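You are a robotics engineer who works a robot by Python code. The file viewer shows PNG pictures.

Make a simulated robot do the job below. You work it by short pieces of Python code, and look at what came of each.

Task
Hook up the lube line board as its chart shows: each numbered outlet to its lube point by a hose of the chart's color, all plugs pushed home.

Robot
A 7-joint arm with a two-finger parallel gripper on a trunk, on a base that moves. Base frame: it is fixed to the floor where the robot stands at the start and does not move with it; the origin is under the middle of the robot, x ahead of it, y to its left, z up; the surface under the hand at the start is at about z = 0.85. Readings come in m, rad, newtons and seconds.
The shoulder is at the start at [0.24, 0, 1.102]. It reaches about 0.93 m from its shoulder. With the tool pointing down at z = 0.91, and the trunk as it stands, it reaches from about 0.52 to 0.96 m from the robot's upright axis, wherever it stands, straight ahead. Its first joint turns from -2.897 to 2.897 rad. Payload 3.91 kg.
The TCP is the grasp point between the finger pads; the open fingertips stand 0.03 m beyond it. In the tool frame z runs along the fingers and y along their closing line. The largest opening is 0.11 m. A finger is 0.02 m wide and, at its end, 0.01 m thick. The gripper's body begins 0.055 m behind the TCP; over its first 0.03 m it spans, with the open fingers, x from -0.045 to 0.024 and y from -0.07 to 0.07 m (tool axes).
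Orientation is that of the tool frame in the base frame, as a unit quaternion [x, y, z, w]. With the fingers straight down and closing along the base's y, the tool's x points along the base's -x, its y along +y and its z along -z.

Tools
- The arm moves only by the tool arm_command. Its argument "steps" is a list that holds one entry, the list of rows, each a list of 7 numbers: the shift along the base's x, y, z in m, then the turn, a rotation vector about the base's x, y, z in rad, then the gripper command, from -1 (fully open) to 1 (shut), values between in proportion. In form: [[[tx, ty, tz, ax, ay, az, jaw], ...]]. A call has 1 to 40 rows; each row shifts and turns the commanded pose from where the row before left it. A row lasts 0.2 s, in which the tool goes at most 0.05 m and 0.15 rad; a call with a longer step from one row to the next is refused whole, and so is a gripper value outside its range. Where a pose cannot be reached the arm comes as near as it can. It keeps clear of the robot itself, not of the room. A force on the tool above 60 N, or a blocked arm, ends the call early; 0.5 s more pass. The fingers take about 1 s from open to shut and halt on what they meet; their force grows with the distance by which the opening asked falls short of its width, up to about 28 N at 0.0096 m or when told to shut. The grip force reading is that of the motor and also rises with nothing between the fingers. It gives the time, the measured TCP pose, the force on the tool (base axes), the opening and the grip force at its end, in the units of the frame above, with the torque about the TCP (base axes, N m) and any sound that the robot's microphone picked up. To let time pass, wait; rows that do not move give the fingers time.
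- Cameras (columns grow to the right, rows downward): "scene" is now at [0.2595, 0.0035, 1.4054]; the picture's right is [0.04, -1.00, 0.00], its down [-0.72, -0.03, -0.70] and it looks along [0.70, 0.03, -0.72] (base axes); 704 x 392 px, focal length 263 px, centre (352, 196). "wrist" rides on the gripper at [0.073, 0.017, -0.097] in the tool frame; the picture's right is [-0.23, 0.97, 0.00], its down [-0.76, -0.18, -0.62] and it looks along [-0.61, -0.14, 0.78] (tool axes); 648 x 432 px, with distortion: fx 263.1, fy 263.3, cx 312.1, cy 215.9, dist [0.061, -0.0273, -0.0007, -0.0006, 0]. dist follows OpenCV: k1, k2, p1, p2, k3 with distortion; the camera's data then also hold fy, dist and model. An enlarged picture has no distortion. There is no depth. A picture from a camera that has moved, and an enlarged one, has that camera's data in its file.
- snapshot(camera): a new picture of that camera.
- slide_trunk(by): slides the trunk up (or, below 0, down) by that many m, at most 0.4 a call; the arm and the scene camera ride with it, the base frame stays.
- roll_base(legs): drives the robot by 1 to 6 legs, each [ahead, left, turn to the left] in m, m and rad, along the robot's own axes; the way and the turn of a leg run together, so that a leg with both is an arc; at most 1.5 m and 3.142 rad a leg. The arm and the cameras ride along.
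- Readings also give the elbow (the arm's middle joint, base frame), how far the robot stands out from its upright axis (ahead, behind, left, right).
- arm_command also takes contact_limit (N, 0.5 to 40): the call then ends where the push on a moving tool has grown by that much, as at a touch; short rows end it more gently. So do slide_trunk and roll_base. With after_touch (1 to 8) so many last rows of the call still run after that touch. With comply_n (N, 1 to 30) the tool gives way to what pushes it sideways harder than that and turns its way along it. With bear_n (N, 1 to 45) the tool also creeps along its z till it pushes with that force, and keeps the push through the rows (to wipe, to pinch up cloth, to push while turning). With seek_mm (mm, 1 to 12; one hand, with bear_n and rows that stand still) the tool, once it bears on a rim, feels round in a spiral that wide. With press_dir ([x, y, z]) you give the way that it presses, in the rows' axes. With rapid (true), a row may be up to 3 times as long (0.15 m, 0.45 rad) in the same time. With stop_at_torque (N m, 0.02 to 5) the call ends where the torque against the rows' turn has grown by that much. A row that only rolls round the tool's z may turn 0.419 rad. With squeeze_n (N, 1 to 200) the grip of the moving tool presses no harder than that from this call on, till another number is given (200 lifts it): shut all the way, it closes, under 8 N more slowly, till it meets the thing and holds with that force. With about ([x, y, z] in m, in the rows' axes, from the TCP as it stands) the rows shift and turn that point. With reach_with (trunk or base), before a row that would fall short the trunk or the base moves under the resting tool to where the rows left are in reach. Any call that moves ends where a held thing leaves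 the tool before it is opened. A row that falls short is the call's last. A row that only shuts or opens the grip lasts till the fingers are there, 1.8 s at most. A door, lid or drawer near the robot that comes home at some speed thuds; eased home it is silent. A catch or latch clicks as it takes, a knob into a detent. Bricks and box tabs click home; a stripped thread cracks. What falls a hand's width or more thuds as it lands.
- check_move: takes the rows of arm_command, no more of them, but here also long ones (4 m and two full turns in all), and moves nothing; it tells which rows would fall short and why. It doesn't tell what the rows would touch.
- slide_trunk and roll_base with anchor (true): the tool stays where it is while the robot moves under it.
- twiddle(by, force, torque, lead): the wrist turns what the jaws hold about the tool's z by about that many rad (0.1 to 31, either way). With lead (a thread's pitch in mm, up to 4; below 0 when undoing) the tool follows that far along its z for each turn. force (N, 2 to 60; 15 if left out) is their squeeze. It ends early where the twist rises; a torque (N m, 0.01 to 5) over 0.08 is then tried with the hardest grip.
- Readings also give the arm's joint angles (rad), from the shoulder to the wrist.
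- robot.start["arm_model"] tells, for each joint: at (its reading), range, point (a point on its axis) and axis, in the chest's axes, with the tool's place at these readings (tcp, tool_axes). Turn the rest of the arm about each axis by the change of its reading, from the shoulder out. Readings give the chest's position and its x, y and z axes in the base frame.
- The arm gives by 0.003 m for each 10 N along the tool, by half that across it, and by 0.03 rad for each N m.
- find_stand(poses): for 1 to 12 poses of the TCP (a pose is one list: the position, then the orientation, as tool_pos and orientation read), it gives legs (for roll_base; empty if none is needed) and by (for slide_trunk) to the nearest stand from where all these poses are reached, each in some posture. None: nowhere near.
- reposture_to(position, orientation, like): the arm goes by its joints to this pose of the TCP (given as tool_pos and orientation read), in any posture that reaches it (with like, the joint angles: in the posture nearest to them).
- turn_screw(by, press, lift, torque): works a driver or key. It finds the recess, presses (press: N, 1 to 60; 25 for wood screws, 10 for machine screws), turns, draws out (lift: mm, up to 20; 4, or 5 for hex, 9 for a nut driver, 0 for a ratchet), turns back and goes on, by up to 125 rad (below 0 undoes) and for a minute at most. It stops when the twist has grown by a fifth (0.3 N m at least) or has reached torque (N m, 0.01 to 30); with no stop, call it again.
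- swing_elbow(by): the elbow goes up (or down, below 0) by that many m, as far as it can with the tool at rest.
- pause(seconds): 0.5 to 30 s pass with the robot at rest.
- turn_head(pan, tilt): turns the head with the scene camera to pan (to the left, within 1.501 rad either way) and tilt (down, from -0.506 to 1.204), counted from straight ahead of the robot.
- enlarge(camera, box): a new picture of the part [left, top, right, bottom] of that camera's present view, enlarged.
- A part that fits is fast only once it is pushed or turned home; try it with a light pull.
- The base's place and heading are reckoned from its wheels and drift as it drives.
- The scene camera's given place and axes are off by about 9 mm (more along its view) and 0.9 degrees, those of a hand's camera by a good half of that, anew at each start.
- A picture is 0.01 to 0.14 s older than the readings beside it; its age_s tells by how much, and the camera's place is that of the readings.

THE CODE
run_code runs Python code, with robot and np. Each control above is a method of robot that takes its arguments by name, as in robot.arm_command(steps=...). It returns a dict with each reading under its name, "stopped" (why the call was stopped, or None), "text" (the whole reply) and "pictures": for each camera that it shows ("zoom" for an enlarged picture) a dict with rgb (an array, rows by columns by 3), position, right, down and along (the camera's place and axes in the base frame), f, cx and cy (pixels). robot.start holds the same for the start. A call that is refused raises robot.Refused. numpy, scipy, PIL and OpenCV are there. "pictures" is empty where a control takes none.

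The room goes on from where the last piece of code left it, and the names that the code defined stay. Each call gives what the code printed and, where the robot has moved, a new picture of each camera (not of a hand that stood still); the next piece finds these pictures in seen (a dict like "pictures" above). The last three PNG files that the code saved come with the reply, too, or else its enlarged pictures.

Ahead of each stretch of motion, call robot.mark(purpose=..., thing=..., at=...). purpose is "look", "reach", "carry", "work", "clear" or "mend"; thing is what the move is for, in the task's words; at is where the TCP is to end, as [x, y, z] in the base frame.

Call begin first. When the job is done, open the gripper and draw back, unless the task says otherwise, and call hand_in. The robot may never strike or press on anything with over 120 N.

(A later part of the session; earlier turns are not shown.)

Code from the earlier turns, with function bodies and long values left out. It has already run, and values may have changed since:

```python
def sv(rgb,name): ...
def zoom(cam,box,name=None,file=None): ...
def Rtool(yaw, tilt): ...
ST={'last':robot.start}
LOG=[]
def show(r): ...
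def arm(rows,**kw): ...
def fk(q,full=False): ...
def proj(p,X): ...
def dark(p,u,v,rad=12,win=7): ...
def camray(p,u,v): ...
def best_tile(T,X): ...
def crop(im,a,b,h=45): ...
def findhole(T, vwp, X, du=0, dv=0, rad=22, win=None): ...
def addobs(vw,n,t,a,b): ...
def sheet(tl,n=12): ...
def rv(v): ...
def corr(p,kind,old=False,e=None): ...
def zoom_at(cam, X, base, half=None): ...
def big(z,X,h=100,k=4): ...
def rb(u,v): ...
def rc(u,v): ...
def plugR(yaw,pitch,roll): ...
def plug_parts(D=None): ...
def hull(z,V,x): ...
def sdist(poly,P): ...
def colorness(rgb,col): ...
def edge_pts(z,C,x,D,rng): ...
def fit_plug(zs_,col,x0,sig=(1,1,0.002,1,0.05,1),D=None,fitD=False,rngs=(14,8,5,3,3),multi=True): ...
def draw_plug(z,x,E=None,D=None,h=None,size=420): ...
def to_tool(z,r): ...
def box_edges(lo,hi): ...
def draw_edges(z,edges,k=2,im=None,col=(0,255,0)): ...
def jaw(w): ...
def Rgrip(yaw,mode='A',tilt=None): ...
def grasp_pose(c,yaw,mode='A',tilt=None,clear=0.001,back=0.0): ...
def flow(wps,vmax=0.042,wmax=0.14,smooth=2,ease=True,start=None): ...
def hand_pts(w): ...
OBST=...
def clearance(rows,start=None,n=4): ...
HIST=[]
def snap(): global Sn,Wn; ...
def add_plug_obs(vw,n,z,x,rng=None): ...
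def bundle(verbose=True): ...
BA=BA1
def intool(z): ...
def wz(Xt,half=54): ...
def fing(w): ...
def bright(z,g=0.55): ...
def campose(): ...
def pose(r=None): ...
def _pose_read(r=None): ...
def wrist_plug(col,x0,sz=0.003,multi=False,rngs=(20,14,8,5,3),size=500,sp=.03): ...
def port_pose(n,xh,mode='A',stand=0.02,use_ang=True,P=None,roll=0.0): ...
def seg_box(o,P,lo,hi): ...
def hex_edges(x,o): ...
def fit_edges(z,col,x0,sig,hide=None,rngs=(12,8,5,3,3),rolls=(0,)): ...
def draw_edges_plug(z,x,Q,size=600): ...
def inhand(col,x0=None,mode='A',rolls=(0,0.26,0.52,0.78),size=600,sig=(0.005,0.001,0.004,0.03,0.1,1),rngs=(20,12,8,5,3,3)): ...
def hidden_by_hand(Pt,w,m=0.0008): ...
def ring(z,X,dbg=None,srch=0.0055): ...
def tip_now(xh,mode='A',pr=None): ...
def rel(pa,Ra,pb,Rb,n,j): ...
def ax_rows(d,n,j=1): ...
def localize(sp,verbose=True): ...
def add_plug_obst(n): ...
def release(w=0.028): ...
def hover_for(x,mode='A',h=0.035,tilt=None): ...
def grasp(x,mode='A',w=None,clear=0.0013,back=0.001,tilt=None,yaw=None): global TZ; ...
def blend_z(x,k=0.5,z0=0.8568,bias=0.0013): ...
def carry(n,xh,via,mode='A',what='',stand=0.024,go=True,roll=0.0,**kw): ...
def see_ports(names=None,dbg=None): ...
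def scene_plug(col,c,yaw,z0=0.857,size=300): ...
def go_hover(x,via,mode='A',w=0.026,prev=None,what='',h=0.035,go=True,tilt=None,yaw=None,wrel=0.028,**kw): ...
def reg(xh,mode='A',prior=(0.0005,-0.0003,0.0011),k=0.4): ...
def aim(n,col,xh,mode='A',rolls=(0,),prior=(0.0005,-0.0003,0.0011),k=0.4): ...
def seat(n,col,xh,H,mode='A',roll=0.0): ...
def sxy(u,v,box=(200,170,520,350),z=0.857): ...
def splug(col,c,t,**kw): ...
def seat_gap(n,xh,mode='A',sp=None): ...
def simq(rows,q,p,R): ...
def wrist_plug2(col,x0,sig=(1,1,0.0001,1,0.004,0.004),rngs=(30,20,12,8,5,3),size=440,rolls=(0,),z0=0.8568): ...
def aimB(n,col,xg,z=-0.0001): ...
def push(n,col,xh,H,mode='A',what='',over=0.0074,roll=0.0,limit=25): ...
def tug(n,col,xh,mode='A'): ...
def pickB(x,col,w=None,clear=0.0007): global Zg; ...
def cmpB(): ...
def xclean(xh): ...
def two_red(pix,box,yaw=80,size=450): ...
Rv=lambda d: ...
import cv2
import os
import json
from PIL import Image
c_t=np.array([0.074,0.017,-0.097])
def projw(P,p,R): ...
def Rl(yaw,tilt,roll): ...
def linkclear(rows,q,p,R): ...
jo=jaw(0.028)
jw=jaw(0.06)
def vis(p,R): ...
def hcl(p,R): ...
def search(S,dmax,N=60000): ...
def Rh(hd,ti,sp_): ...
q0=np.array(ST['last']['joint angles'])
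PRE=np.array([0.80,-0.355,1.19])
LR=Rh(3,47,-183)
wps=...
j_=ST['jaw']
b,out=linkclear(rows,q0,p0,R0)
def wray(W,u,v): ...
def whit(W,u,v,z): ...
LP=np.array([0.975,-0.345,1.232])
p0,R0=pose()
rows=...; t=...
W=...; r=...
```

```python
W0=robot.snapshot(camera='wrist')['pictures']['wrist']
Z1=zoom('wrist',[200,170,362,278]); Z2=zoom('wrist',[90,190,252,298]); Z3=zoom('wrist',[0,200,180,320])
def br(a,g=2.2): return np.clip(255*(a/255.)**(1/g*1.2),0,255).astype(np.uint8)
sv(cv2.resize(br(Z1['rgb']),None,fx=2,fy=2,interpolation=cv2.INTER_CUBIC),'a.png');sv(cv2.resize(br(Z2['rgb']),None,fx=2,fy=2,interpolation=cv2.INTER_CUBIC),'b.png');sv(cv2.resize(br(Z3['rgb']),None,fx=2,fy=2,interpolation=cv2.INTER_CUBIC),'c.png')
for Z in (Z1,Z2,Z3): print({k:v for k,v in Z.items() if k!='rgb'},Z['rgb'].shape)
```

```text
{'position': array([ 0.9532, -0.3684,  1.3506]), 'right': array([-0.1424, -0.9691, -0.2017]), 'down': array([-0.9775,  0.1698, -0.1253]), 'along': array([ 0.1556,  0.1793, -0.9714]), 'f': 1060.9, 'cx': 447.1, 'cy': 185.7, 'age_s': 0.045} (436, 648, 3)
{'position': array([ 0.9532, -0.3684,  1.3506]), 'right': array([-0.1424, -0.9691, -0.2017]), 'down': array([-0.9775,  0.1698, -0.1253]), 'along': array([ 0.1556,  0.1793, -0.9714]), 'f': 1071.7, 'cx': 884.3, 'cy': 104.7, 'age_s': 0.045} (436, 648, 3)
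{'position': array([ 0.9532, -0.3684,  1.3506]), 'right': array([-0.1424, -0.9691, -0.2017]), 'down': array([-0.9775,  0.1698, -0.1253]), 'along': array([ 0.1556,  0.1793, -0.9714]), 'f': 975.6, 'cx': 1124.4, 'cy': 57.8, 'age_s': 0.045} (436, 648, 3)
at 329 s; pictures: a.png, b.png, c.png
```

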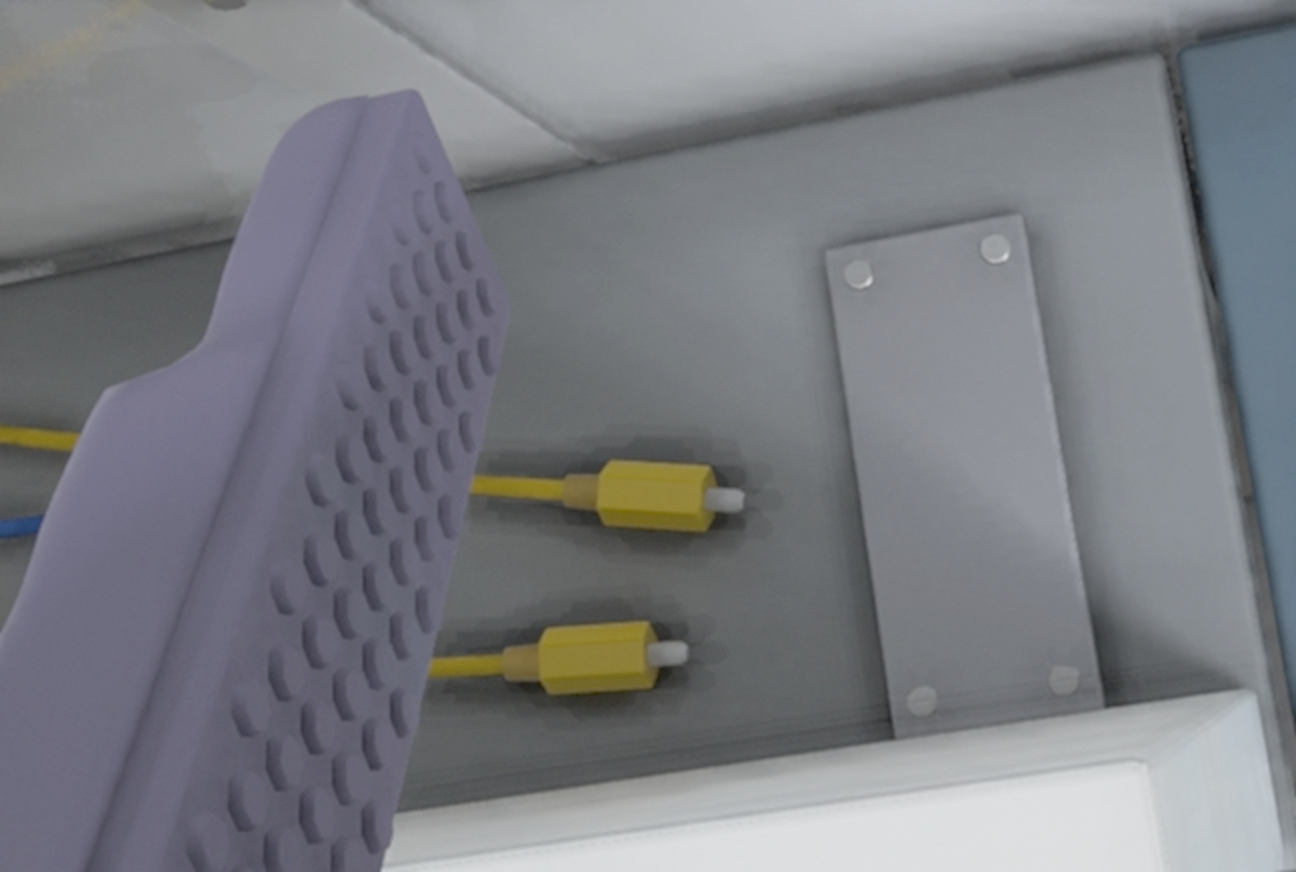

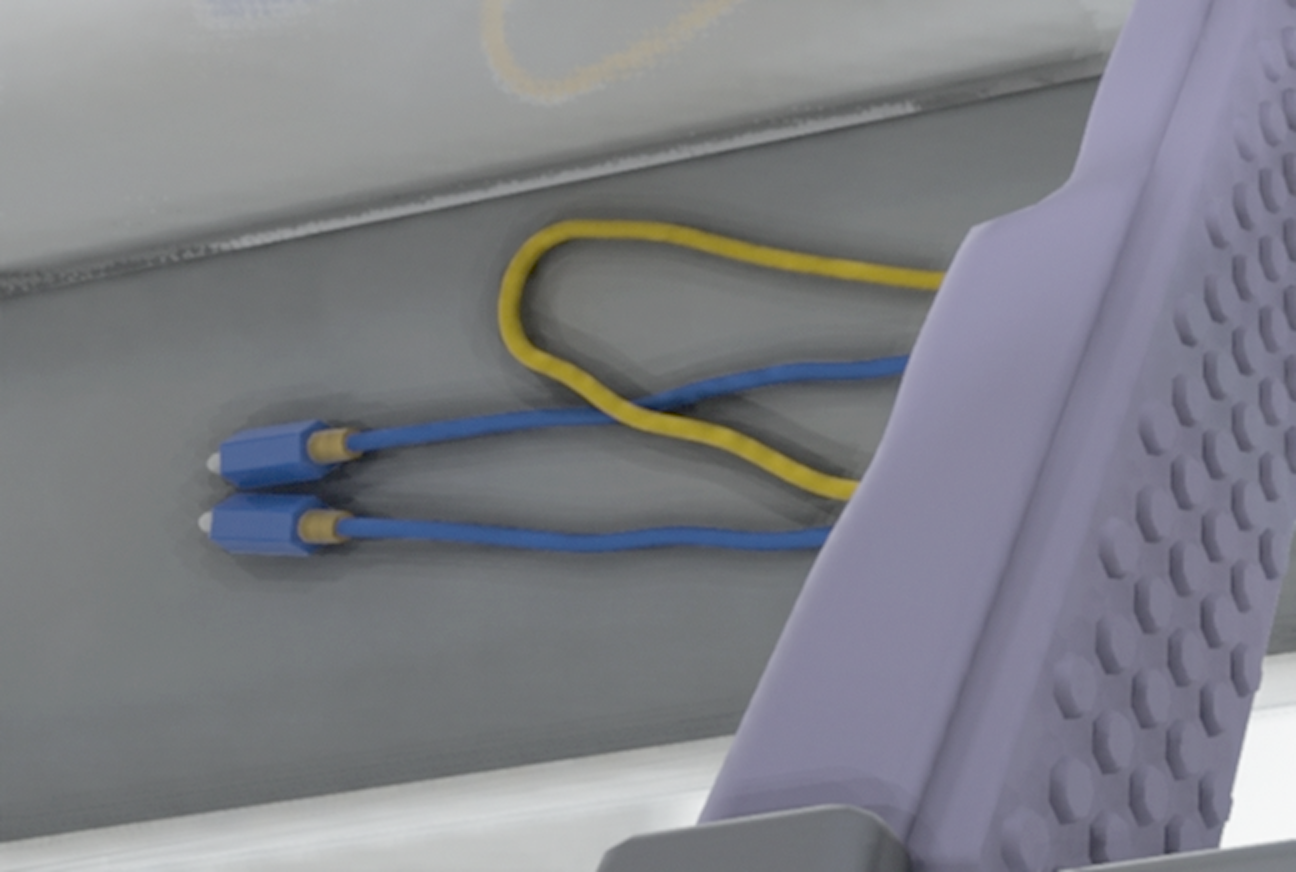

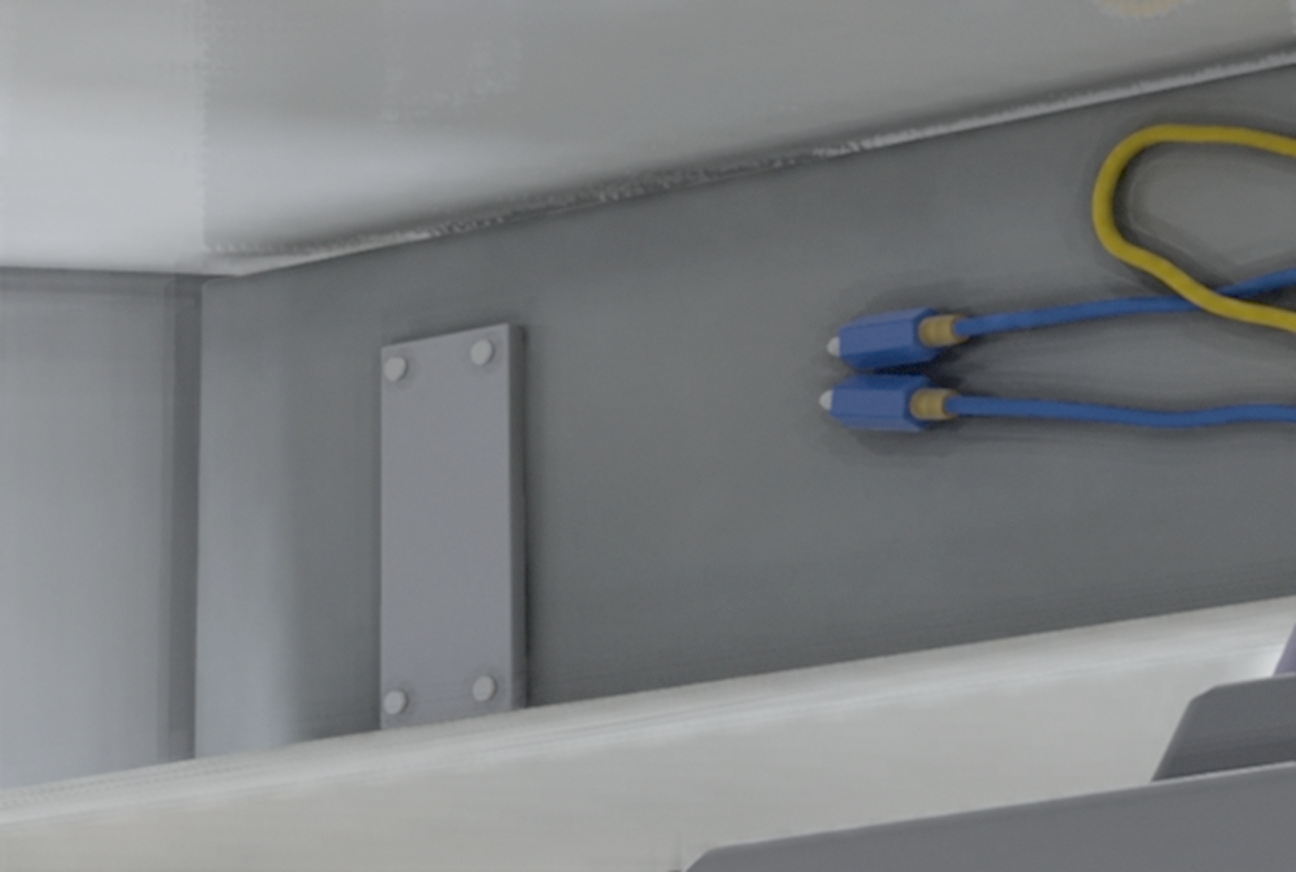

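```python
Z={}
snap()
def zhit(Zp,u,v,z,s=2,c=True):
    q=corr(Zp,'W') if c else Zp
    u=(u+0.5)/s-0.5;v=(v+0.5)/s-0.5
    d=np.array(q['along'])+(u-q['cx'])/q['f']*np.array(q['right'])+(v-q['cy'])/q['f']*np.array(q['down']);o=np.array(q['position']);return o+d*(z-o[2])/d[2]
for nm,Zp,u,v,z in [('Y1 centre',Z1,657,497,0.857),('Y1 tip',Z1,744,501,0.857),('Y2 centre',Z1,598,658,0.857),('Y2 tip',Z1,688,653,0.857),
  ('foot bl',Z1,826,250,0.856),('foot br',Z1,1022,214,0.856),('foot fl',Z1,895,738,0.856),('table corner',Z1,1163,55,0.85),('table back',Z1,600,165,0.85),('board back bottom r',Z1,1253,689,0.85),('board back bottom',Z1,400,811,0.85),
  ('board top back r',Z1,1145,763,1.16),('board top back',Z1,400,862,1.16),
  ('B1',Z2,275,453,0.857),('B2',Z2,265,525,0.857),('blue a',Z2,905,364,0.852),('blue b',Z2,828,537,0.852),('yel a',Z2,940,280,0.852),('yel b',Z2,857,490,0.852),('yel loop',Z2,510,310,0.852),('cross',Z2,630,410,0.855),
  ('blue right of finger?',Z1,40,523,0.852),('yel',Z1,75,441,0.852),('table back L',Z3,205,282,0.85),('board back L',Z3,190,758,0.85),('foot L',Z3,510,325,0.856)]:
    print(nm,zhit(Zp,u,v,z).round(4))
Wc=corr(W0,'W')
for nm,u,v,z in [('pchart bl front',478,262,0.85),('pchart foot back left',446,161,0.85),('pchart top left',555,104,1.12),('pchart top left',555,104,1.15),('blue back edge',350,176,0.85)]: print(nm,whit(Wc,u,v,z).round(3))
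sv(cv2.resize(br(zoom('wrist',[340,40,648,280])['rgb'],1.6),None,fx=2,fy=2,interpolation=cv2.INTER_CUBIC),'a.png')
sv(cv2.resize(zoom('scene',[440,100,704,340])['rgb'],None,fx=2,fy=2,interpolation=cv2.INTER_CUBIC),'b.png')
```

```text
cam in tool [ 0.0722  0.0186 -0.0959] fk [ 0.9745 -0.3466  1.2331] read [0.9739, -0.345, 1.2332]
Y1 centre [ 1.0129 -0.2175  0.857 ]
Y1 tip [ 1.0084 -0.2391  0.857 ]
Y2 centre [ 0.9763 -0.1977  0.857 ]
Y2 tip [ 0.9743 -0.2203  0.857 ]
foot bl [ 1.0661 -0.2675  0.856 ]
foot br [ 1.0662 -0.3164  0.856 ]
foot fl [ 0.9474 -0.2677  0.856 ]
table corner [ 1.1    -0.3555  0.85  ]
table back [ 1.0998 -0.2113  0.85  ]
board back bottom r [ 0.947  -0.3519  0.85  ]
board back bottom [ 0.9465 -0.1393  0.85  ]
board top back r [ 0.9466 -0.352   1.16  ]
board top back [ 0.9468 -0.2804  1.16  ]
B1 [1.0371 0.1387 0.857 ]
B2 [1.0181 0.1426 0.857 ]
blue a [ 1.0327 -0.0484  0.852 ]
blue b [ 0.9916 -0.0227  0.852 ]
yel a [ 1.0529 -0.0602  0.852 ]
yel b [ 1.0024 -0.0319  0.852 ]
yel loop [1.0657 0.0677 0.852 ]
cross [1.0326 0.0304 0.855 ]
blue right of finger? [ 1.0331 -0.0486  0.852 ]
yel [ 1.053  -0.0605  0.852 ]
table back L [1.0959 0.4109 0.85  ]
board back L [0.9426 0.413  0.85  ]
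foot L [1.0618 0.2791 0.856 ]
pchart bl front [ 0.909 -0.549  0.85 ]
pchart foot back left [ 1.092 -0.536  0.85 ]
pchart top left [ 1.046 -0.531  1.12 ]
pchart top left [ 1.035 -0.511  1.15 ]
blue back edge [ 1.099 -0.364  0.85 ]
at 329 s; pictures: a.png, b.png
```

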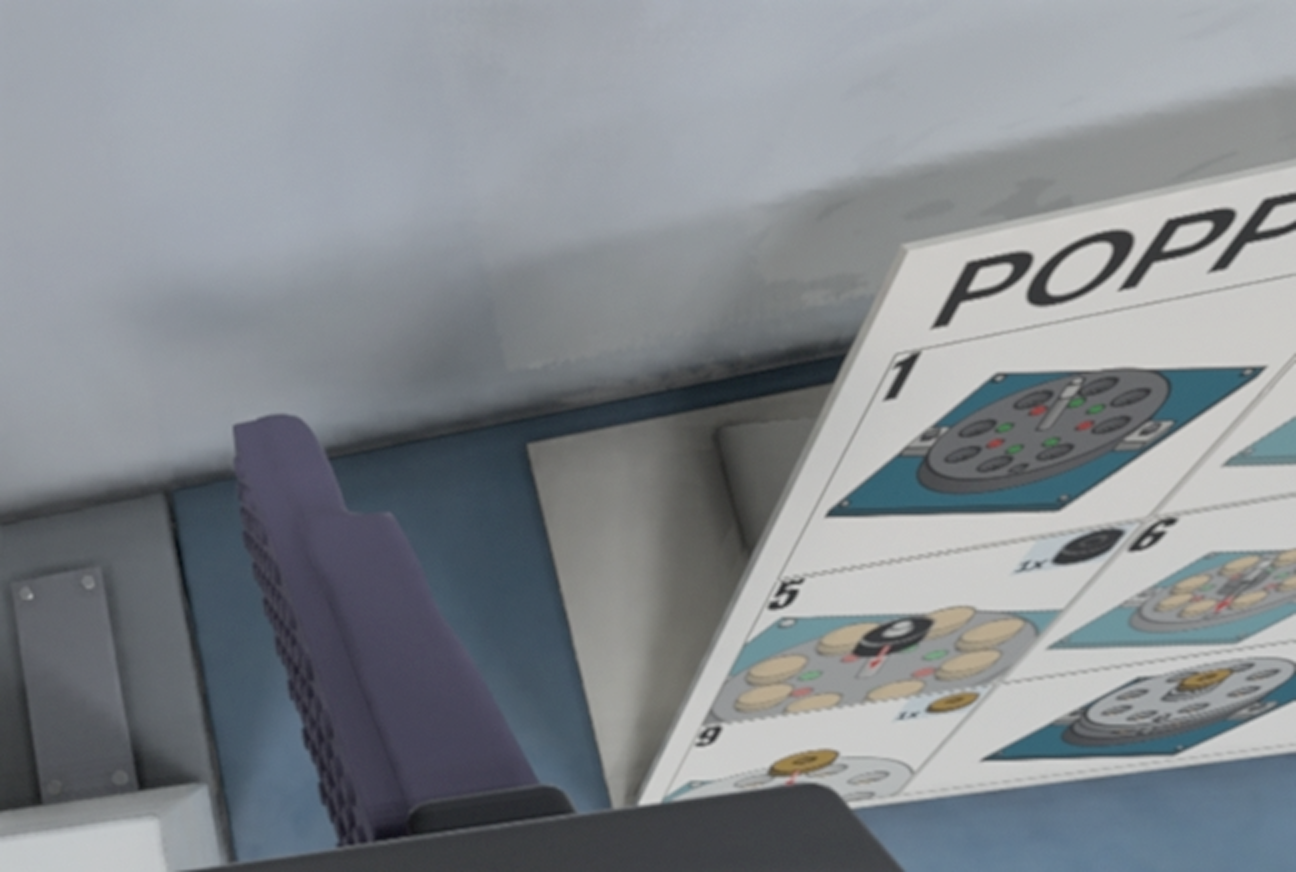

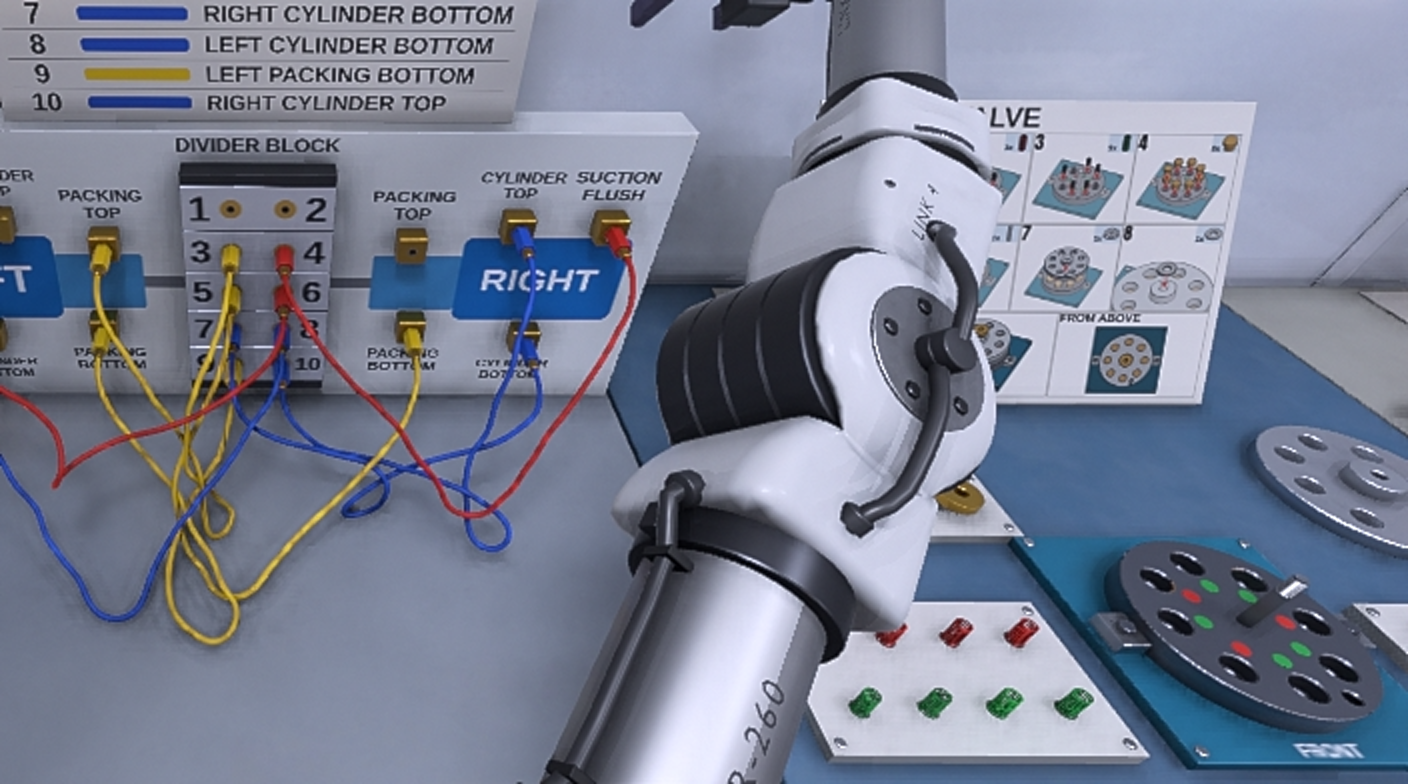

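```python
print(len(LOG),len(HIST)); print(ST['last']['text'])
def skel(r):
    pp,RR,pts,axs=fk(np.array(r['joint angles']),True);Rc=np.array(r['chest axes']).T;c=np.array(r['chest position'])
    return pts@Rc.T+c,axs@Rc.T,Rc@pp+c,Rc@RR
def pj(P,X):
    X=(np.atleast_2d(X)-P['position'])@np.array([P['right'],P['down'],P['along']]).T;return np.c_[P['cx']+P['f']*X[:,0]/X[:,2],P['cy']+P['f']*X[:,1]/X[:,2]],X[:,2]
r=ST['last'];pts,axs,tp,tR=skel(r);print(pts.round(3),axs.round(2))
Zs=zoom('scene',[380,0,680,200]);q=corr(Zs,'S');im=cv2.resize(Zs['rgb'],None,fx=2,fy=2,interpolation=cv2.INTER_CUBIC)
uv,dd=pj(q,np.vstack([pts,tp]));uv=(uv*2).astype(int)
for i in range(2,7): cv2.line(im,tuple(map(int,uv[i])),tuple(map(int,uv[i+1])),(255,0,0),1)
for i,rad in [(3,0.06),(4,0.04),(5,0.05),(6,0.04)]: cv2.circle(im,tuple(map(int,uv[i])),int(2*q['f']*rad/dd[i]),(0,255,0),1)
sv(im,'a.png')
```

```text
131 97
time: 328.9
tool_pos: [0.9739, -0.345, 1.2332]
orientation: [0.917, -0.002, 0.399, -0.02]
contact_force: [-0.5, -0.4, 0.3]
moment: [0.0, 0.03, 0.0]
width: 0.0597
grip_force: 0.0
joint angles: [0.761, 1.745, -0.953, 0.457, -1.77, 1.222, -0.323]
elbow: [0.517, -0.2127, 1.241]
joints allow a turn about the tool's z of: [3.316, -2.618]
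trunk travel left (down, up): [-0.674, 0.008]
robot x, y, heading: [-0.0019, -0.0012, 0.017]
stands out: [0.997, 0.34, 0.34, 0.422]
chest position: [0.1406, 0.0016, 1.1589]
chest axes: [[0.9998, 0.0175, 0.0001], [-0.0175, 0.9998, 0.0001], [-0.0001, -0.0001, 1.0]]
head pan, tilt: [0.002, 0.681]
[[ 0.241  0.003  1.259]
 [ 0.241  0.003  1.159]
 [ 0.319 -0.069  1.178]
 [ 0.518 -0.213  1.242]
 [ 0.614 -0.279  1.273]
 [ 0.825 -0.354  1.373]
 [ 0.876 -0.351  1.325]] [[ 0.    0.   -1.  ]
 [-0.68 -0.74 -0.  ]
 [ 0.72 -0.67  0.17]
 [-0.5  -0.33  0.8 ]
 [ 0.86 -0.3   0.41]
 [ 0.2   0.94  0.27]
 [ 0.73  0.03 -0.68]]
at 329 s; pictures: a.png
```

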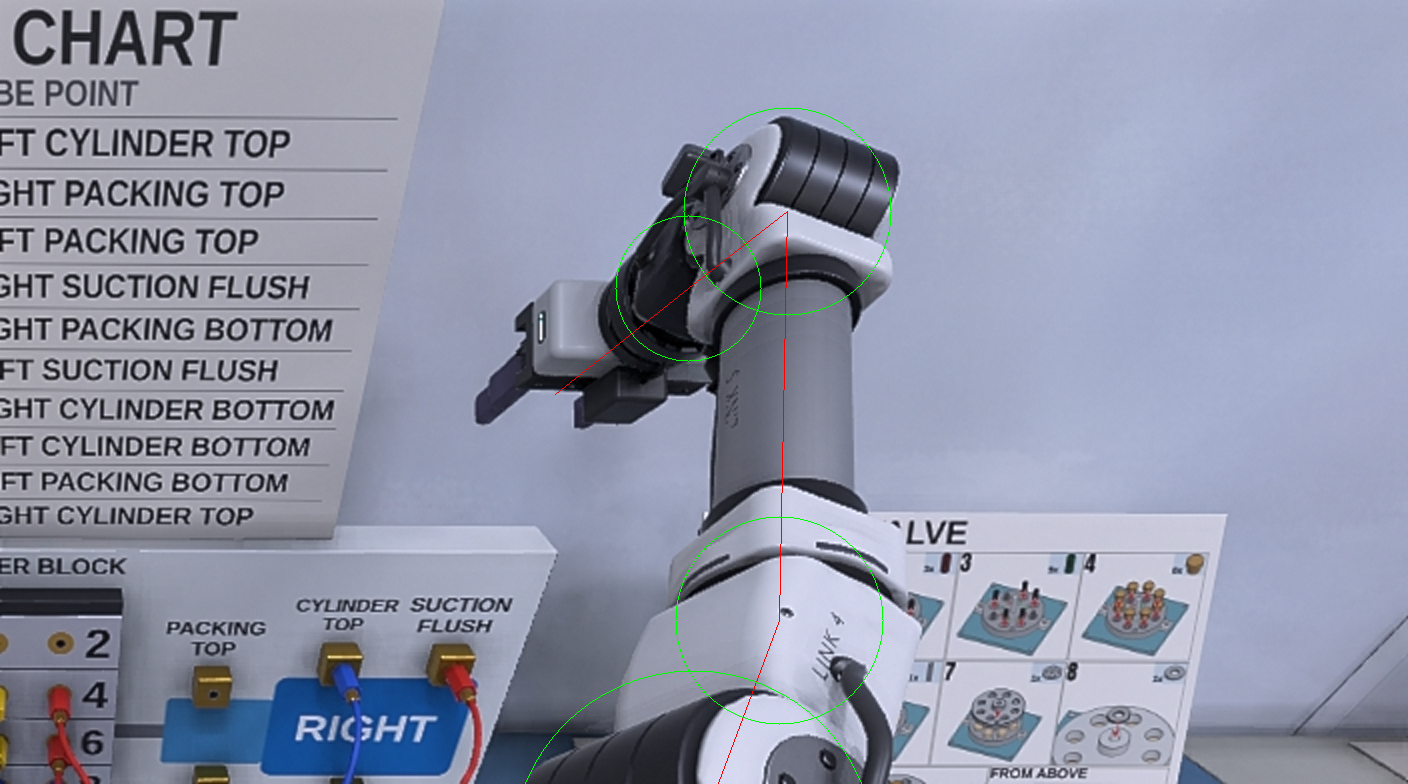

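```python
print([ (i,list(r['pictures'].keys())) for i,r in enumerate(LOG)][:5])
# wrist pictures that look back toward the robot
cand=[]
for f in sorted([f for f in os.listdir('pics') if f.endswith('_wrist.json')],key=lambda s:int(s.split('_')[0])):
    d=json.load(open('pics/'+f));al=np.array(d['along']);ps=np.array(d['position'])
    if al[0]<-0.25: cand.append((f,ps,al))
last=None;sel=[]
for f,ps,al in cand:
    if last is None or np.linalg.norm(ps-last[0])+np.linalg.norm(al-last[1])*0.3>0.06: print(f,ps.round(3),al.round(2));sel.append(f)
    last=(ps,al)
ims=[np.array(Image.open('pics/'+v.replace('.json','.png')).convert('RGB')) for v in sel]
sv(sheet(ims[:6],2),'a.png')
if len(ims)>6: sv(sheet(ims[6:12],2),'b.png')
if len(ims)>12: sv(sheet(ims[12:18],2),'c.png')
```

```text
[(0, []), (1, []), (2, []), (3, []), (4, [])]
353_wrist.json [ 0.725 -0.133  0.962] [-0.8  -0.46 -0.37]
393_wrist.json [ 0.676 -0.278  0.963] [-0.93 -0.03 -0.37]
430_wrist.json [ 0.712 -0.063  0.966] [-0.42 -0.82 -0.38]
475_wrist.json [ 0.658 -0.24   0.962] [-0.74 -0.55 -0.38]
836_wrist.json [ 0.63  -0.042  1.011] [-0.26 -0.57 -0.78]
863_wrist.json [ 0.665 -0.3    0.988] [-0.61  0.13 -0.78]
868_wrist.json [ 0.623 -0.276  0.985] [-0.59 -0.21 -0.78]
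1026_wrist.json [ 0.617 -0.128  0.966] [-0.77 -0.52 -0.37]
at 329 s; pictures: a.png, b.png
```

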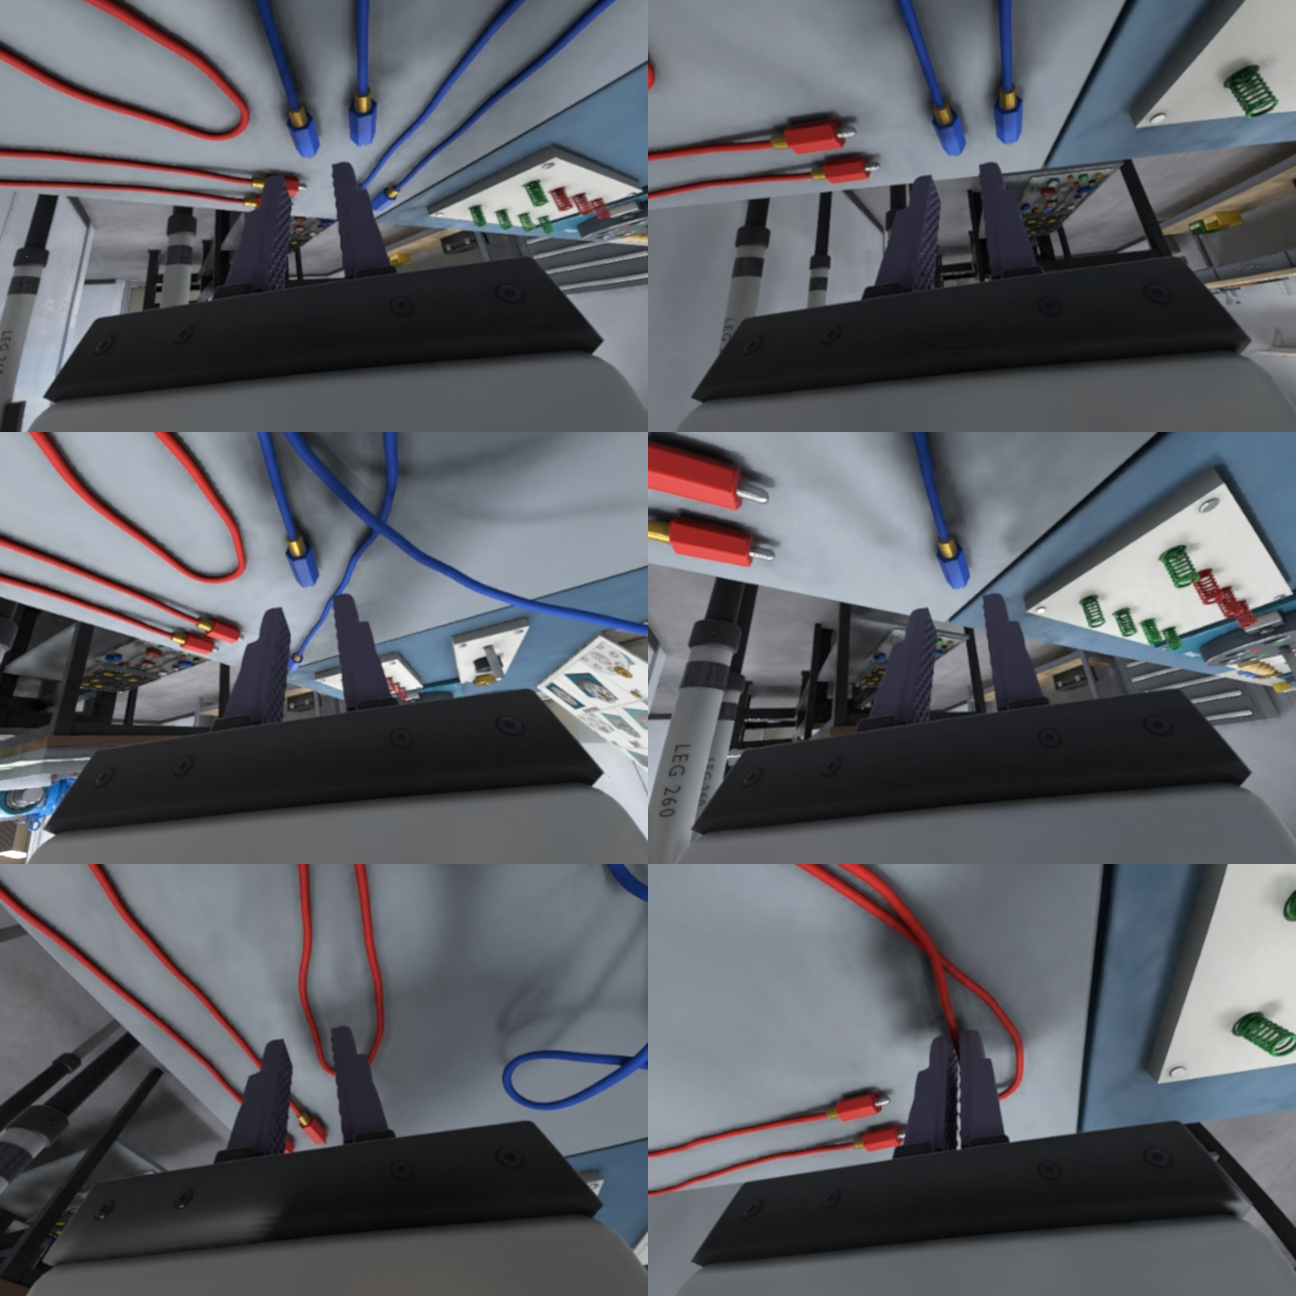

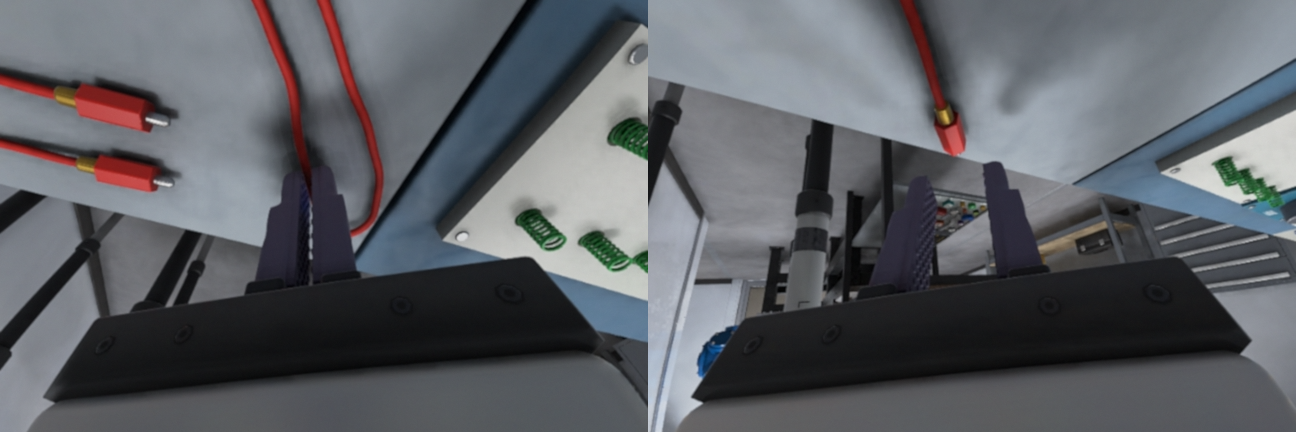

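```python
def ld(n):
    d=json.load(open('pics/%s.json'%n));d={k:(np.array(v) if isinstance(v,list) else v) for k,v in d.items()};d['rgb']=np.array(Image.open('pics/%s.png'%n).convert('RGB'));return d
obs={'353_wrist':[(35,232),(180,222)],'393_wrist':[(104,238),(172,262)],'475_wrist':[(67,203),(89,258)],'1026_wrist':[(167,203),(20,113)],'836_wrist':[(68,196),(30,262)],'868_wrist':[(88,247),(197,267),(150,308)]}
for n,l in obs.items():
    d=ld(n);o=d['position']
    for u,v in l:
        ry=wray(d,u,v);print(n,(u,v),[ (o+ry*(xx-o[0])/ry[0]).round(3).tolist() for xx in (0.25,0.2,0.15,-0.15,-0.2)])
d=ld('146_scene');sv(cv2.resize(br(d['rgb'],1.6),None,fx=2,fy=2,interpolation=cv2.INTER_CUBIC),'a.png')
d=ld('150_scene');sv(cv2.resize(br(d['rgb'],1.6),None,fx=2,fy=2,interpolation=cv2.INTER_CUBIC),'b.png')
print(BA['dr'])
```

```text
353_wrist (35, 232) [[0.25, 0.026, 0.803], [0.2, 0.043, 0.786], [0.15, 0.06, 0.769], [-0.15, 0.16, 0.669], [-0.2, 0.177, 0.652]]
353_wrist (180, 222) [[0.25, -0.145, 0.776], [0.2, -0.146, 0.756], [0.15, -0.147, 0.737], [-0.15, -0.155, 0.619], [-0.2, -0.156, 0.599]]
393_wrist (104, 238) [[0.25, 0.058, 0.789], [0.2, 0.098, 0.768], [0.15, 0.137, 0.748], [-0.15, 0.374, 0.625], [-0.2, 0.414, 0.605]]
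393_wrist (172, 262) [[0.25, -0.056, 0.844], [0.2, -0.03, 0.83], [0.15, -0.004, 0.816], [-0.15, 0.152, 0.732], [-0.2, 0.178, 0.718]]
475_wrist (67, 203) [[0.25, -0.174, 0.786], [0.2, -0.165, 0.764], [0.15, -0.157, 0.742], [-0.15, -0.109, 0.612], [-0.2, -0.1, 0.591]]
475_wrist (89, 258) [[0.25, -0.204, 0.854], [0.2, -0.2, 0.841], [0.15, -0.195, 0.827], [-0.15, -0.169, 0.747], [-0.2, -0.165, 0.734]]
1026_wrist (167, 203) [[0.25, -0.147, 0.795], [0.2, -0.15, 0.772], [0.15, -0.153, 0.749], [-0.15, -0.168, 0.609], [-0.2, -0.171, 0.586]]
1026_wrist (20, 113) [[0.25, 0.005, 0.703], [0.2, 0.023, 0.668], [0.15, 0.041, 0.632], [-0.15, 0.15, 0.417], [-0.2, 0.168, 0.381]]
836_wrist (68, 196) [[0.25, -0.095, 0.715], [0.2, -0.102, 0.676], [0.15, -0.109, 0.637], [-0.15, -0.151, 0.404], [-0.2, -0.158, 0.365]]
836_wrist (30, 262) [[0.25, -0.121, 0.809], [0.2, -0.132, 0.783], [0.15, -0.142, 0.756], [-0.15, -0.204, 0.597], [-0.2, -0.214, 0.57]]
868_wrist (88, 247) [[0.25, -0.068, 0.708], [0.2, -0.04, 0.671], [0.15, -0.012, 0.634], [-0.15, 0.156, 0.411], [-0.2, 0.184, 0.374]]
868_wrist (197, 267) [[0.25, -0.216, 0.703], [0.2, -0.208, 0.666], [0.15, -0.2, 0.628], [-0.15, -0.151, 0.402], [-0.2, -0.143, 0.364]]
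868_wrist (150, 308) [[0.25, -0.183, 0.782], [0.2, -0.17, 0.755], [0.15, -0.158, 0.728], [-0.15, -0.083, 0.565], [-0.2, -0.07, 0.538]]
[-0.0005  0.0002  0.0046]
at 329 s; pictures: a.png, b.png
```

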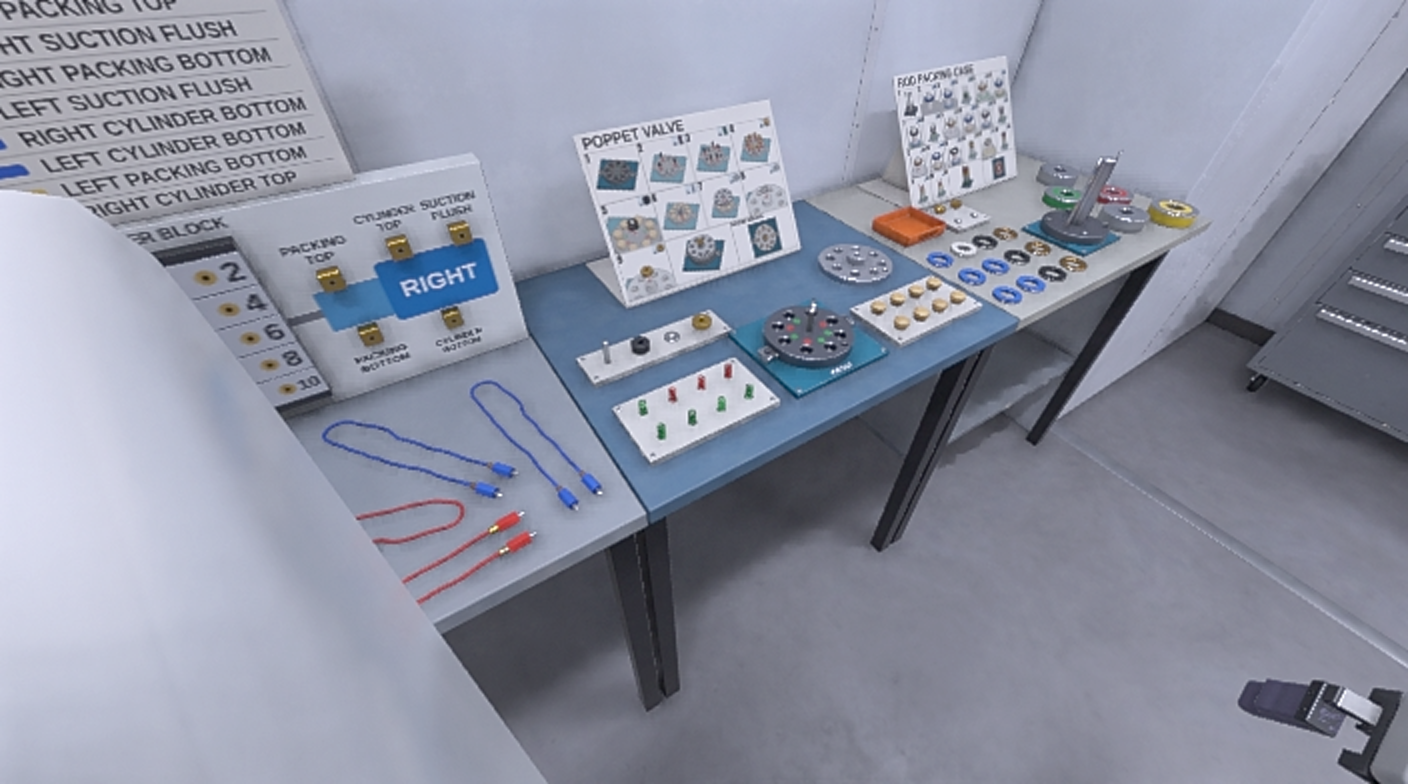

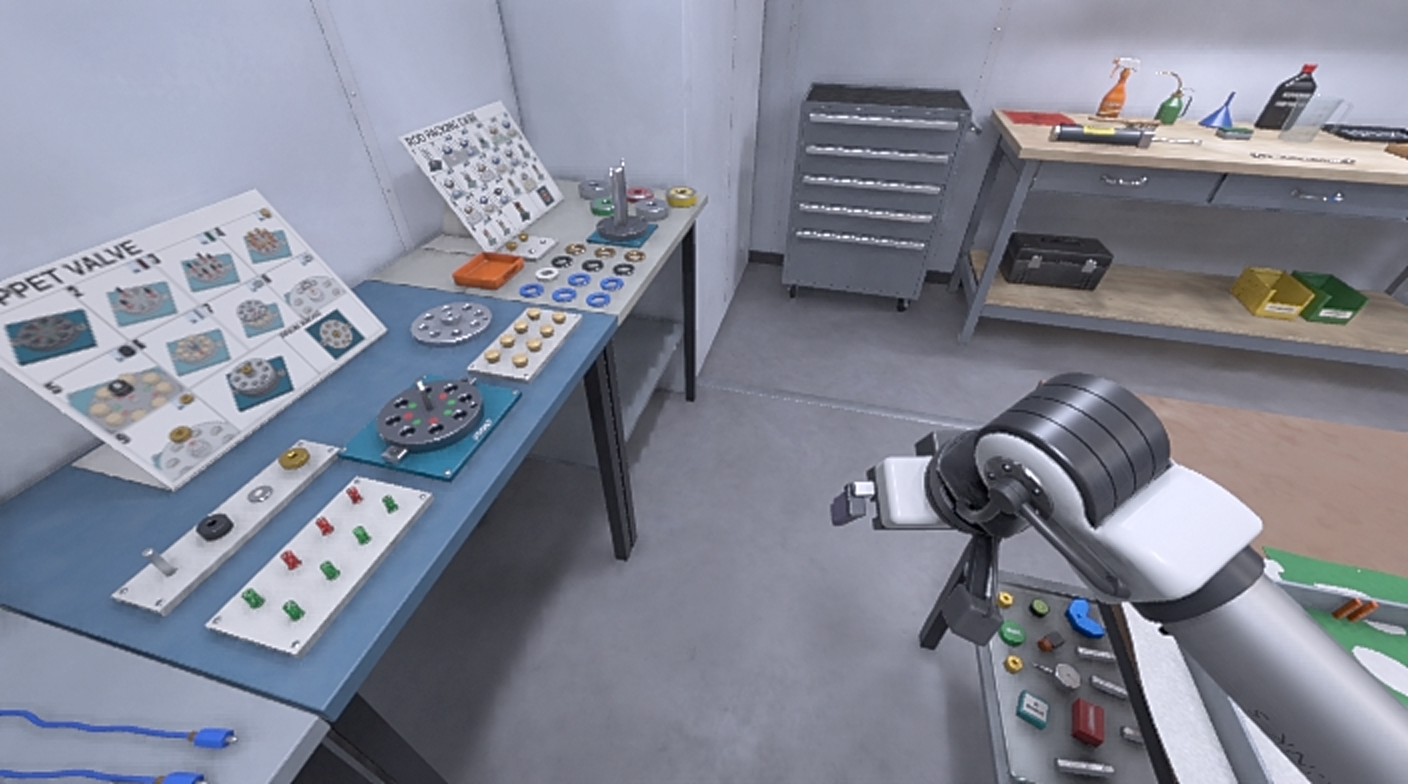

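```python
robot.mark(purpose='look',thing='bend of the blue hose behind the board',at=list(map(float,pose()[0])))
r=arm([[0,0,0,0,0,0,jaw(0.018)]]); print(r['width']); snap()
Z4=zoom('wrist',[150,190,312,298])
sv(cv2.resize(br(Z4['rgb']),None,fx=2,fy=2,interpolation=cv2.INTER_CUBIC),'a.png')
d=ld('146_scene');q=corr(d,'S')
def shit(q,u,v,z):
    dd=q['along']+(u-q['cx'])/q['f']*q['right']+(v-q['cy'])/q['f']*q['down'];return q['position']+dd*(z-q['position'][2])/dd[2]
for nm,u,v,z in [('grey leg',646,711,0),('blue left leg',666,697,0),('blue left leg r',679,690,0),('blue right leg',870,543,0),('blue right leg f',880,551,0),('corner grey/blue',648,516,0.85),('blue right corner',1018,320,0.85),('pchart bl',625,304,0.853),('pchart br',802,250,0.853),('bolt plate',597,384,0.86),('bolt plate b',577,359,0.86),('bolt',606,363,0.86),('spring plate',652,461,0.86),('spring plate b',613,408,0.86)]:
    print(nm,shit(q,(u+.5)/2-.5,(v+.5)/2-.5,z).round(3))
```

```text
0.0178
cam in tool [ 0.0722  0.0187 -0.0959] fk [ 0.9748 -0.3461  1.2334] read [0.974, -0.345, 1.2331]
grey leg [ 0.524 -0.319  0.   ]
blue left leg [ 0.524 -0.374  0.   ]
blue left leg r [ 0.521 -0.408  0.   ]
blue right leg [ 0.553 -1.098  0.   ]
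blue right leg f [ 0.518 -1.103  0.   ]
corner grey/blue [ 0.473 -0.363  0.85 ]
blue right corner [ 0.474 -1.133  0.85 ]
pchart bl [ 0.905 -0.549  0.853]
pchart br [ 0.884 -0.968  0.853]
bolt plate [ 0.721 -0.408  0.86 ]
bolt plate b [ 0.794 -0.406  0.86 ]
bolt [ 0.759 -0.442  0.86 ]
spring plate [ 0.54  -0.406  0.86 ]
spring plate b [ 0.66  -0.406  0.86 ]
at 330 s; pictures: scene, wrist, a.png
```

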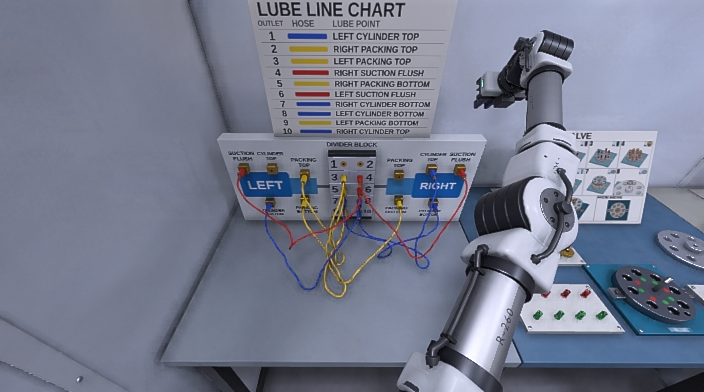

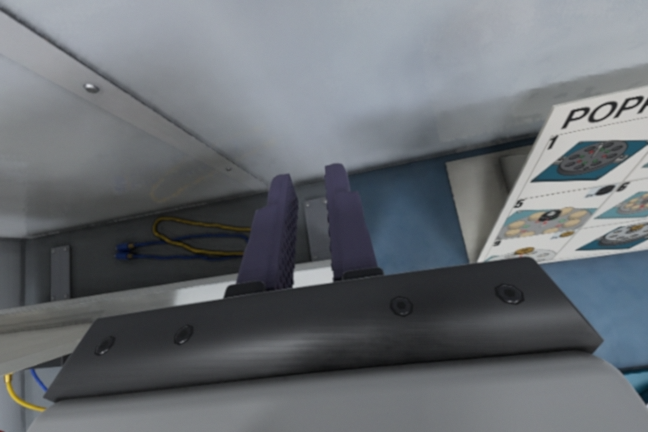

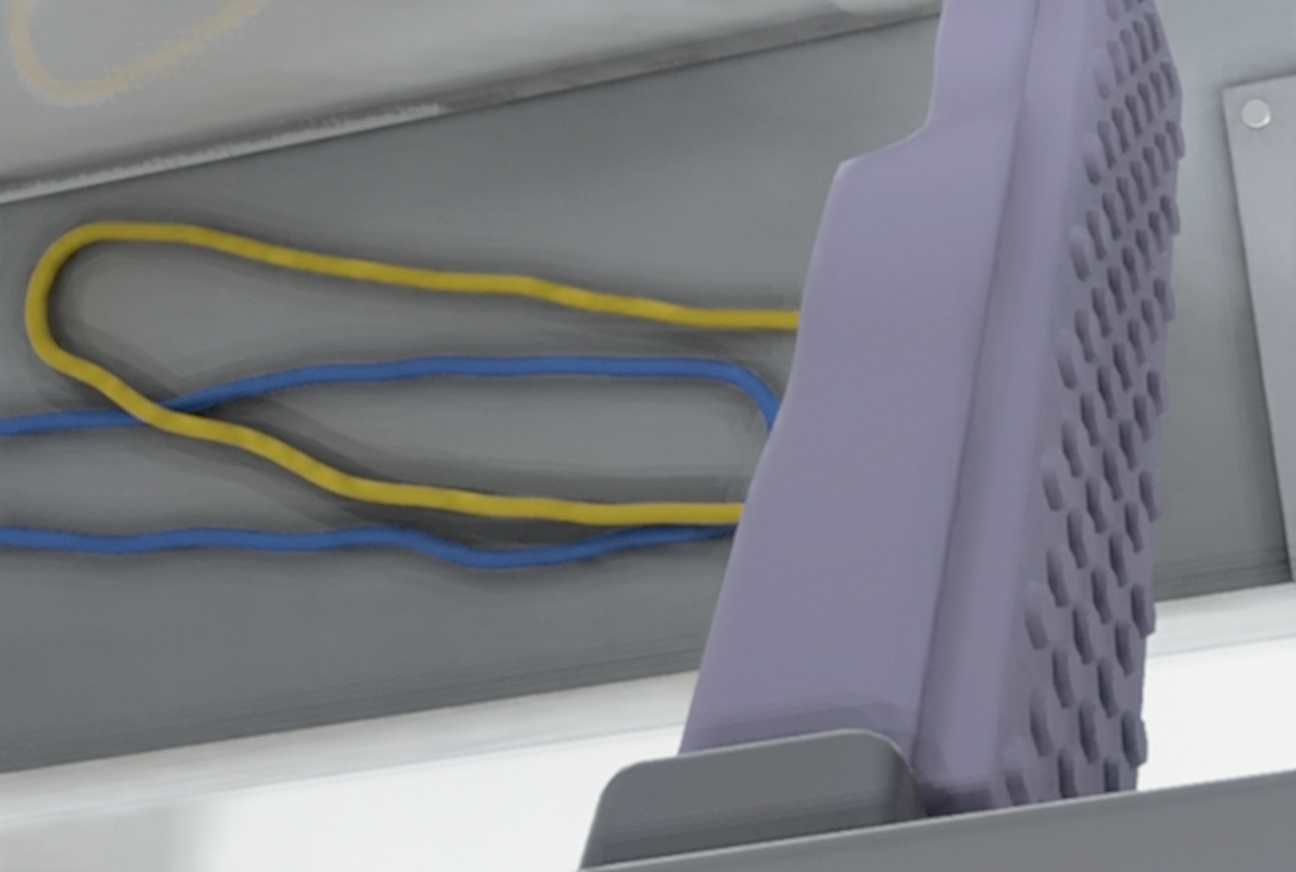

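```python
for nm,u,v,z in [('blue far',500,365,0.852),('blue far2',720,367,0.852),('blue bend',755,390,0.852),('blue bend2',773,425,0.852),('blue near',730,532,0.852),('blue near2',500,560,0.852),('yel far',795,319,0.852),('yel near',740,514,0.855)]:
    print(nm,zhit(Z4,u,v,z).round(4))
sv(cv2.resize(br(zoom('wrist',[0,0,330,220])['rgb'],1.5),None,fx=2,fy=2,interpolation=cv2.INTER_CUBIC),'a.png')
Z5=zoom('wrist',[0,240,270,420]);sv(cv2.resize(br(Z5['rgb'],1.5),None,fx=2,fy=2,interpolation=cv2.INTER_CUBIC),'b.png')
```

```text
blue far [ 1.0298 -0.0678  0.852 ]
blue far2 [ 1.0198 -0.1282  0.852 ]
blue bend [ 1.0126 -0.137   0.852 ]
blue bend2 [ 1.0032 -0.1408  0.852 ]
blue near [ 0.9785 -0.1265  0.852 ]
blue near2 [ 0.9803 -0.0633  0.852 ]
yel far [ 1.0287 -0.1496  0.852 ]
yel near [ 0.9824 -0.131   0.855 ]
at 330 s; pictures: a.png, b.png
```

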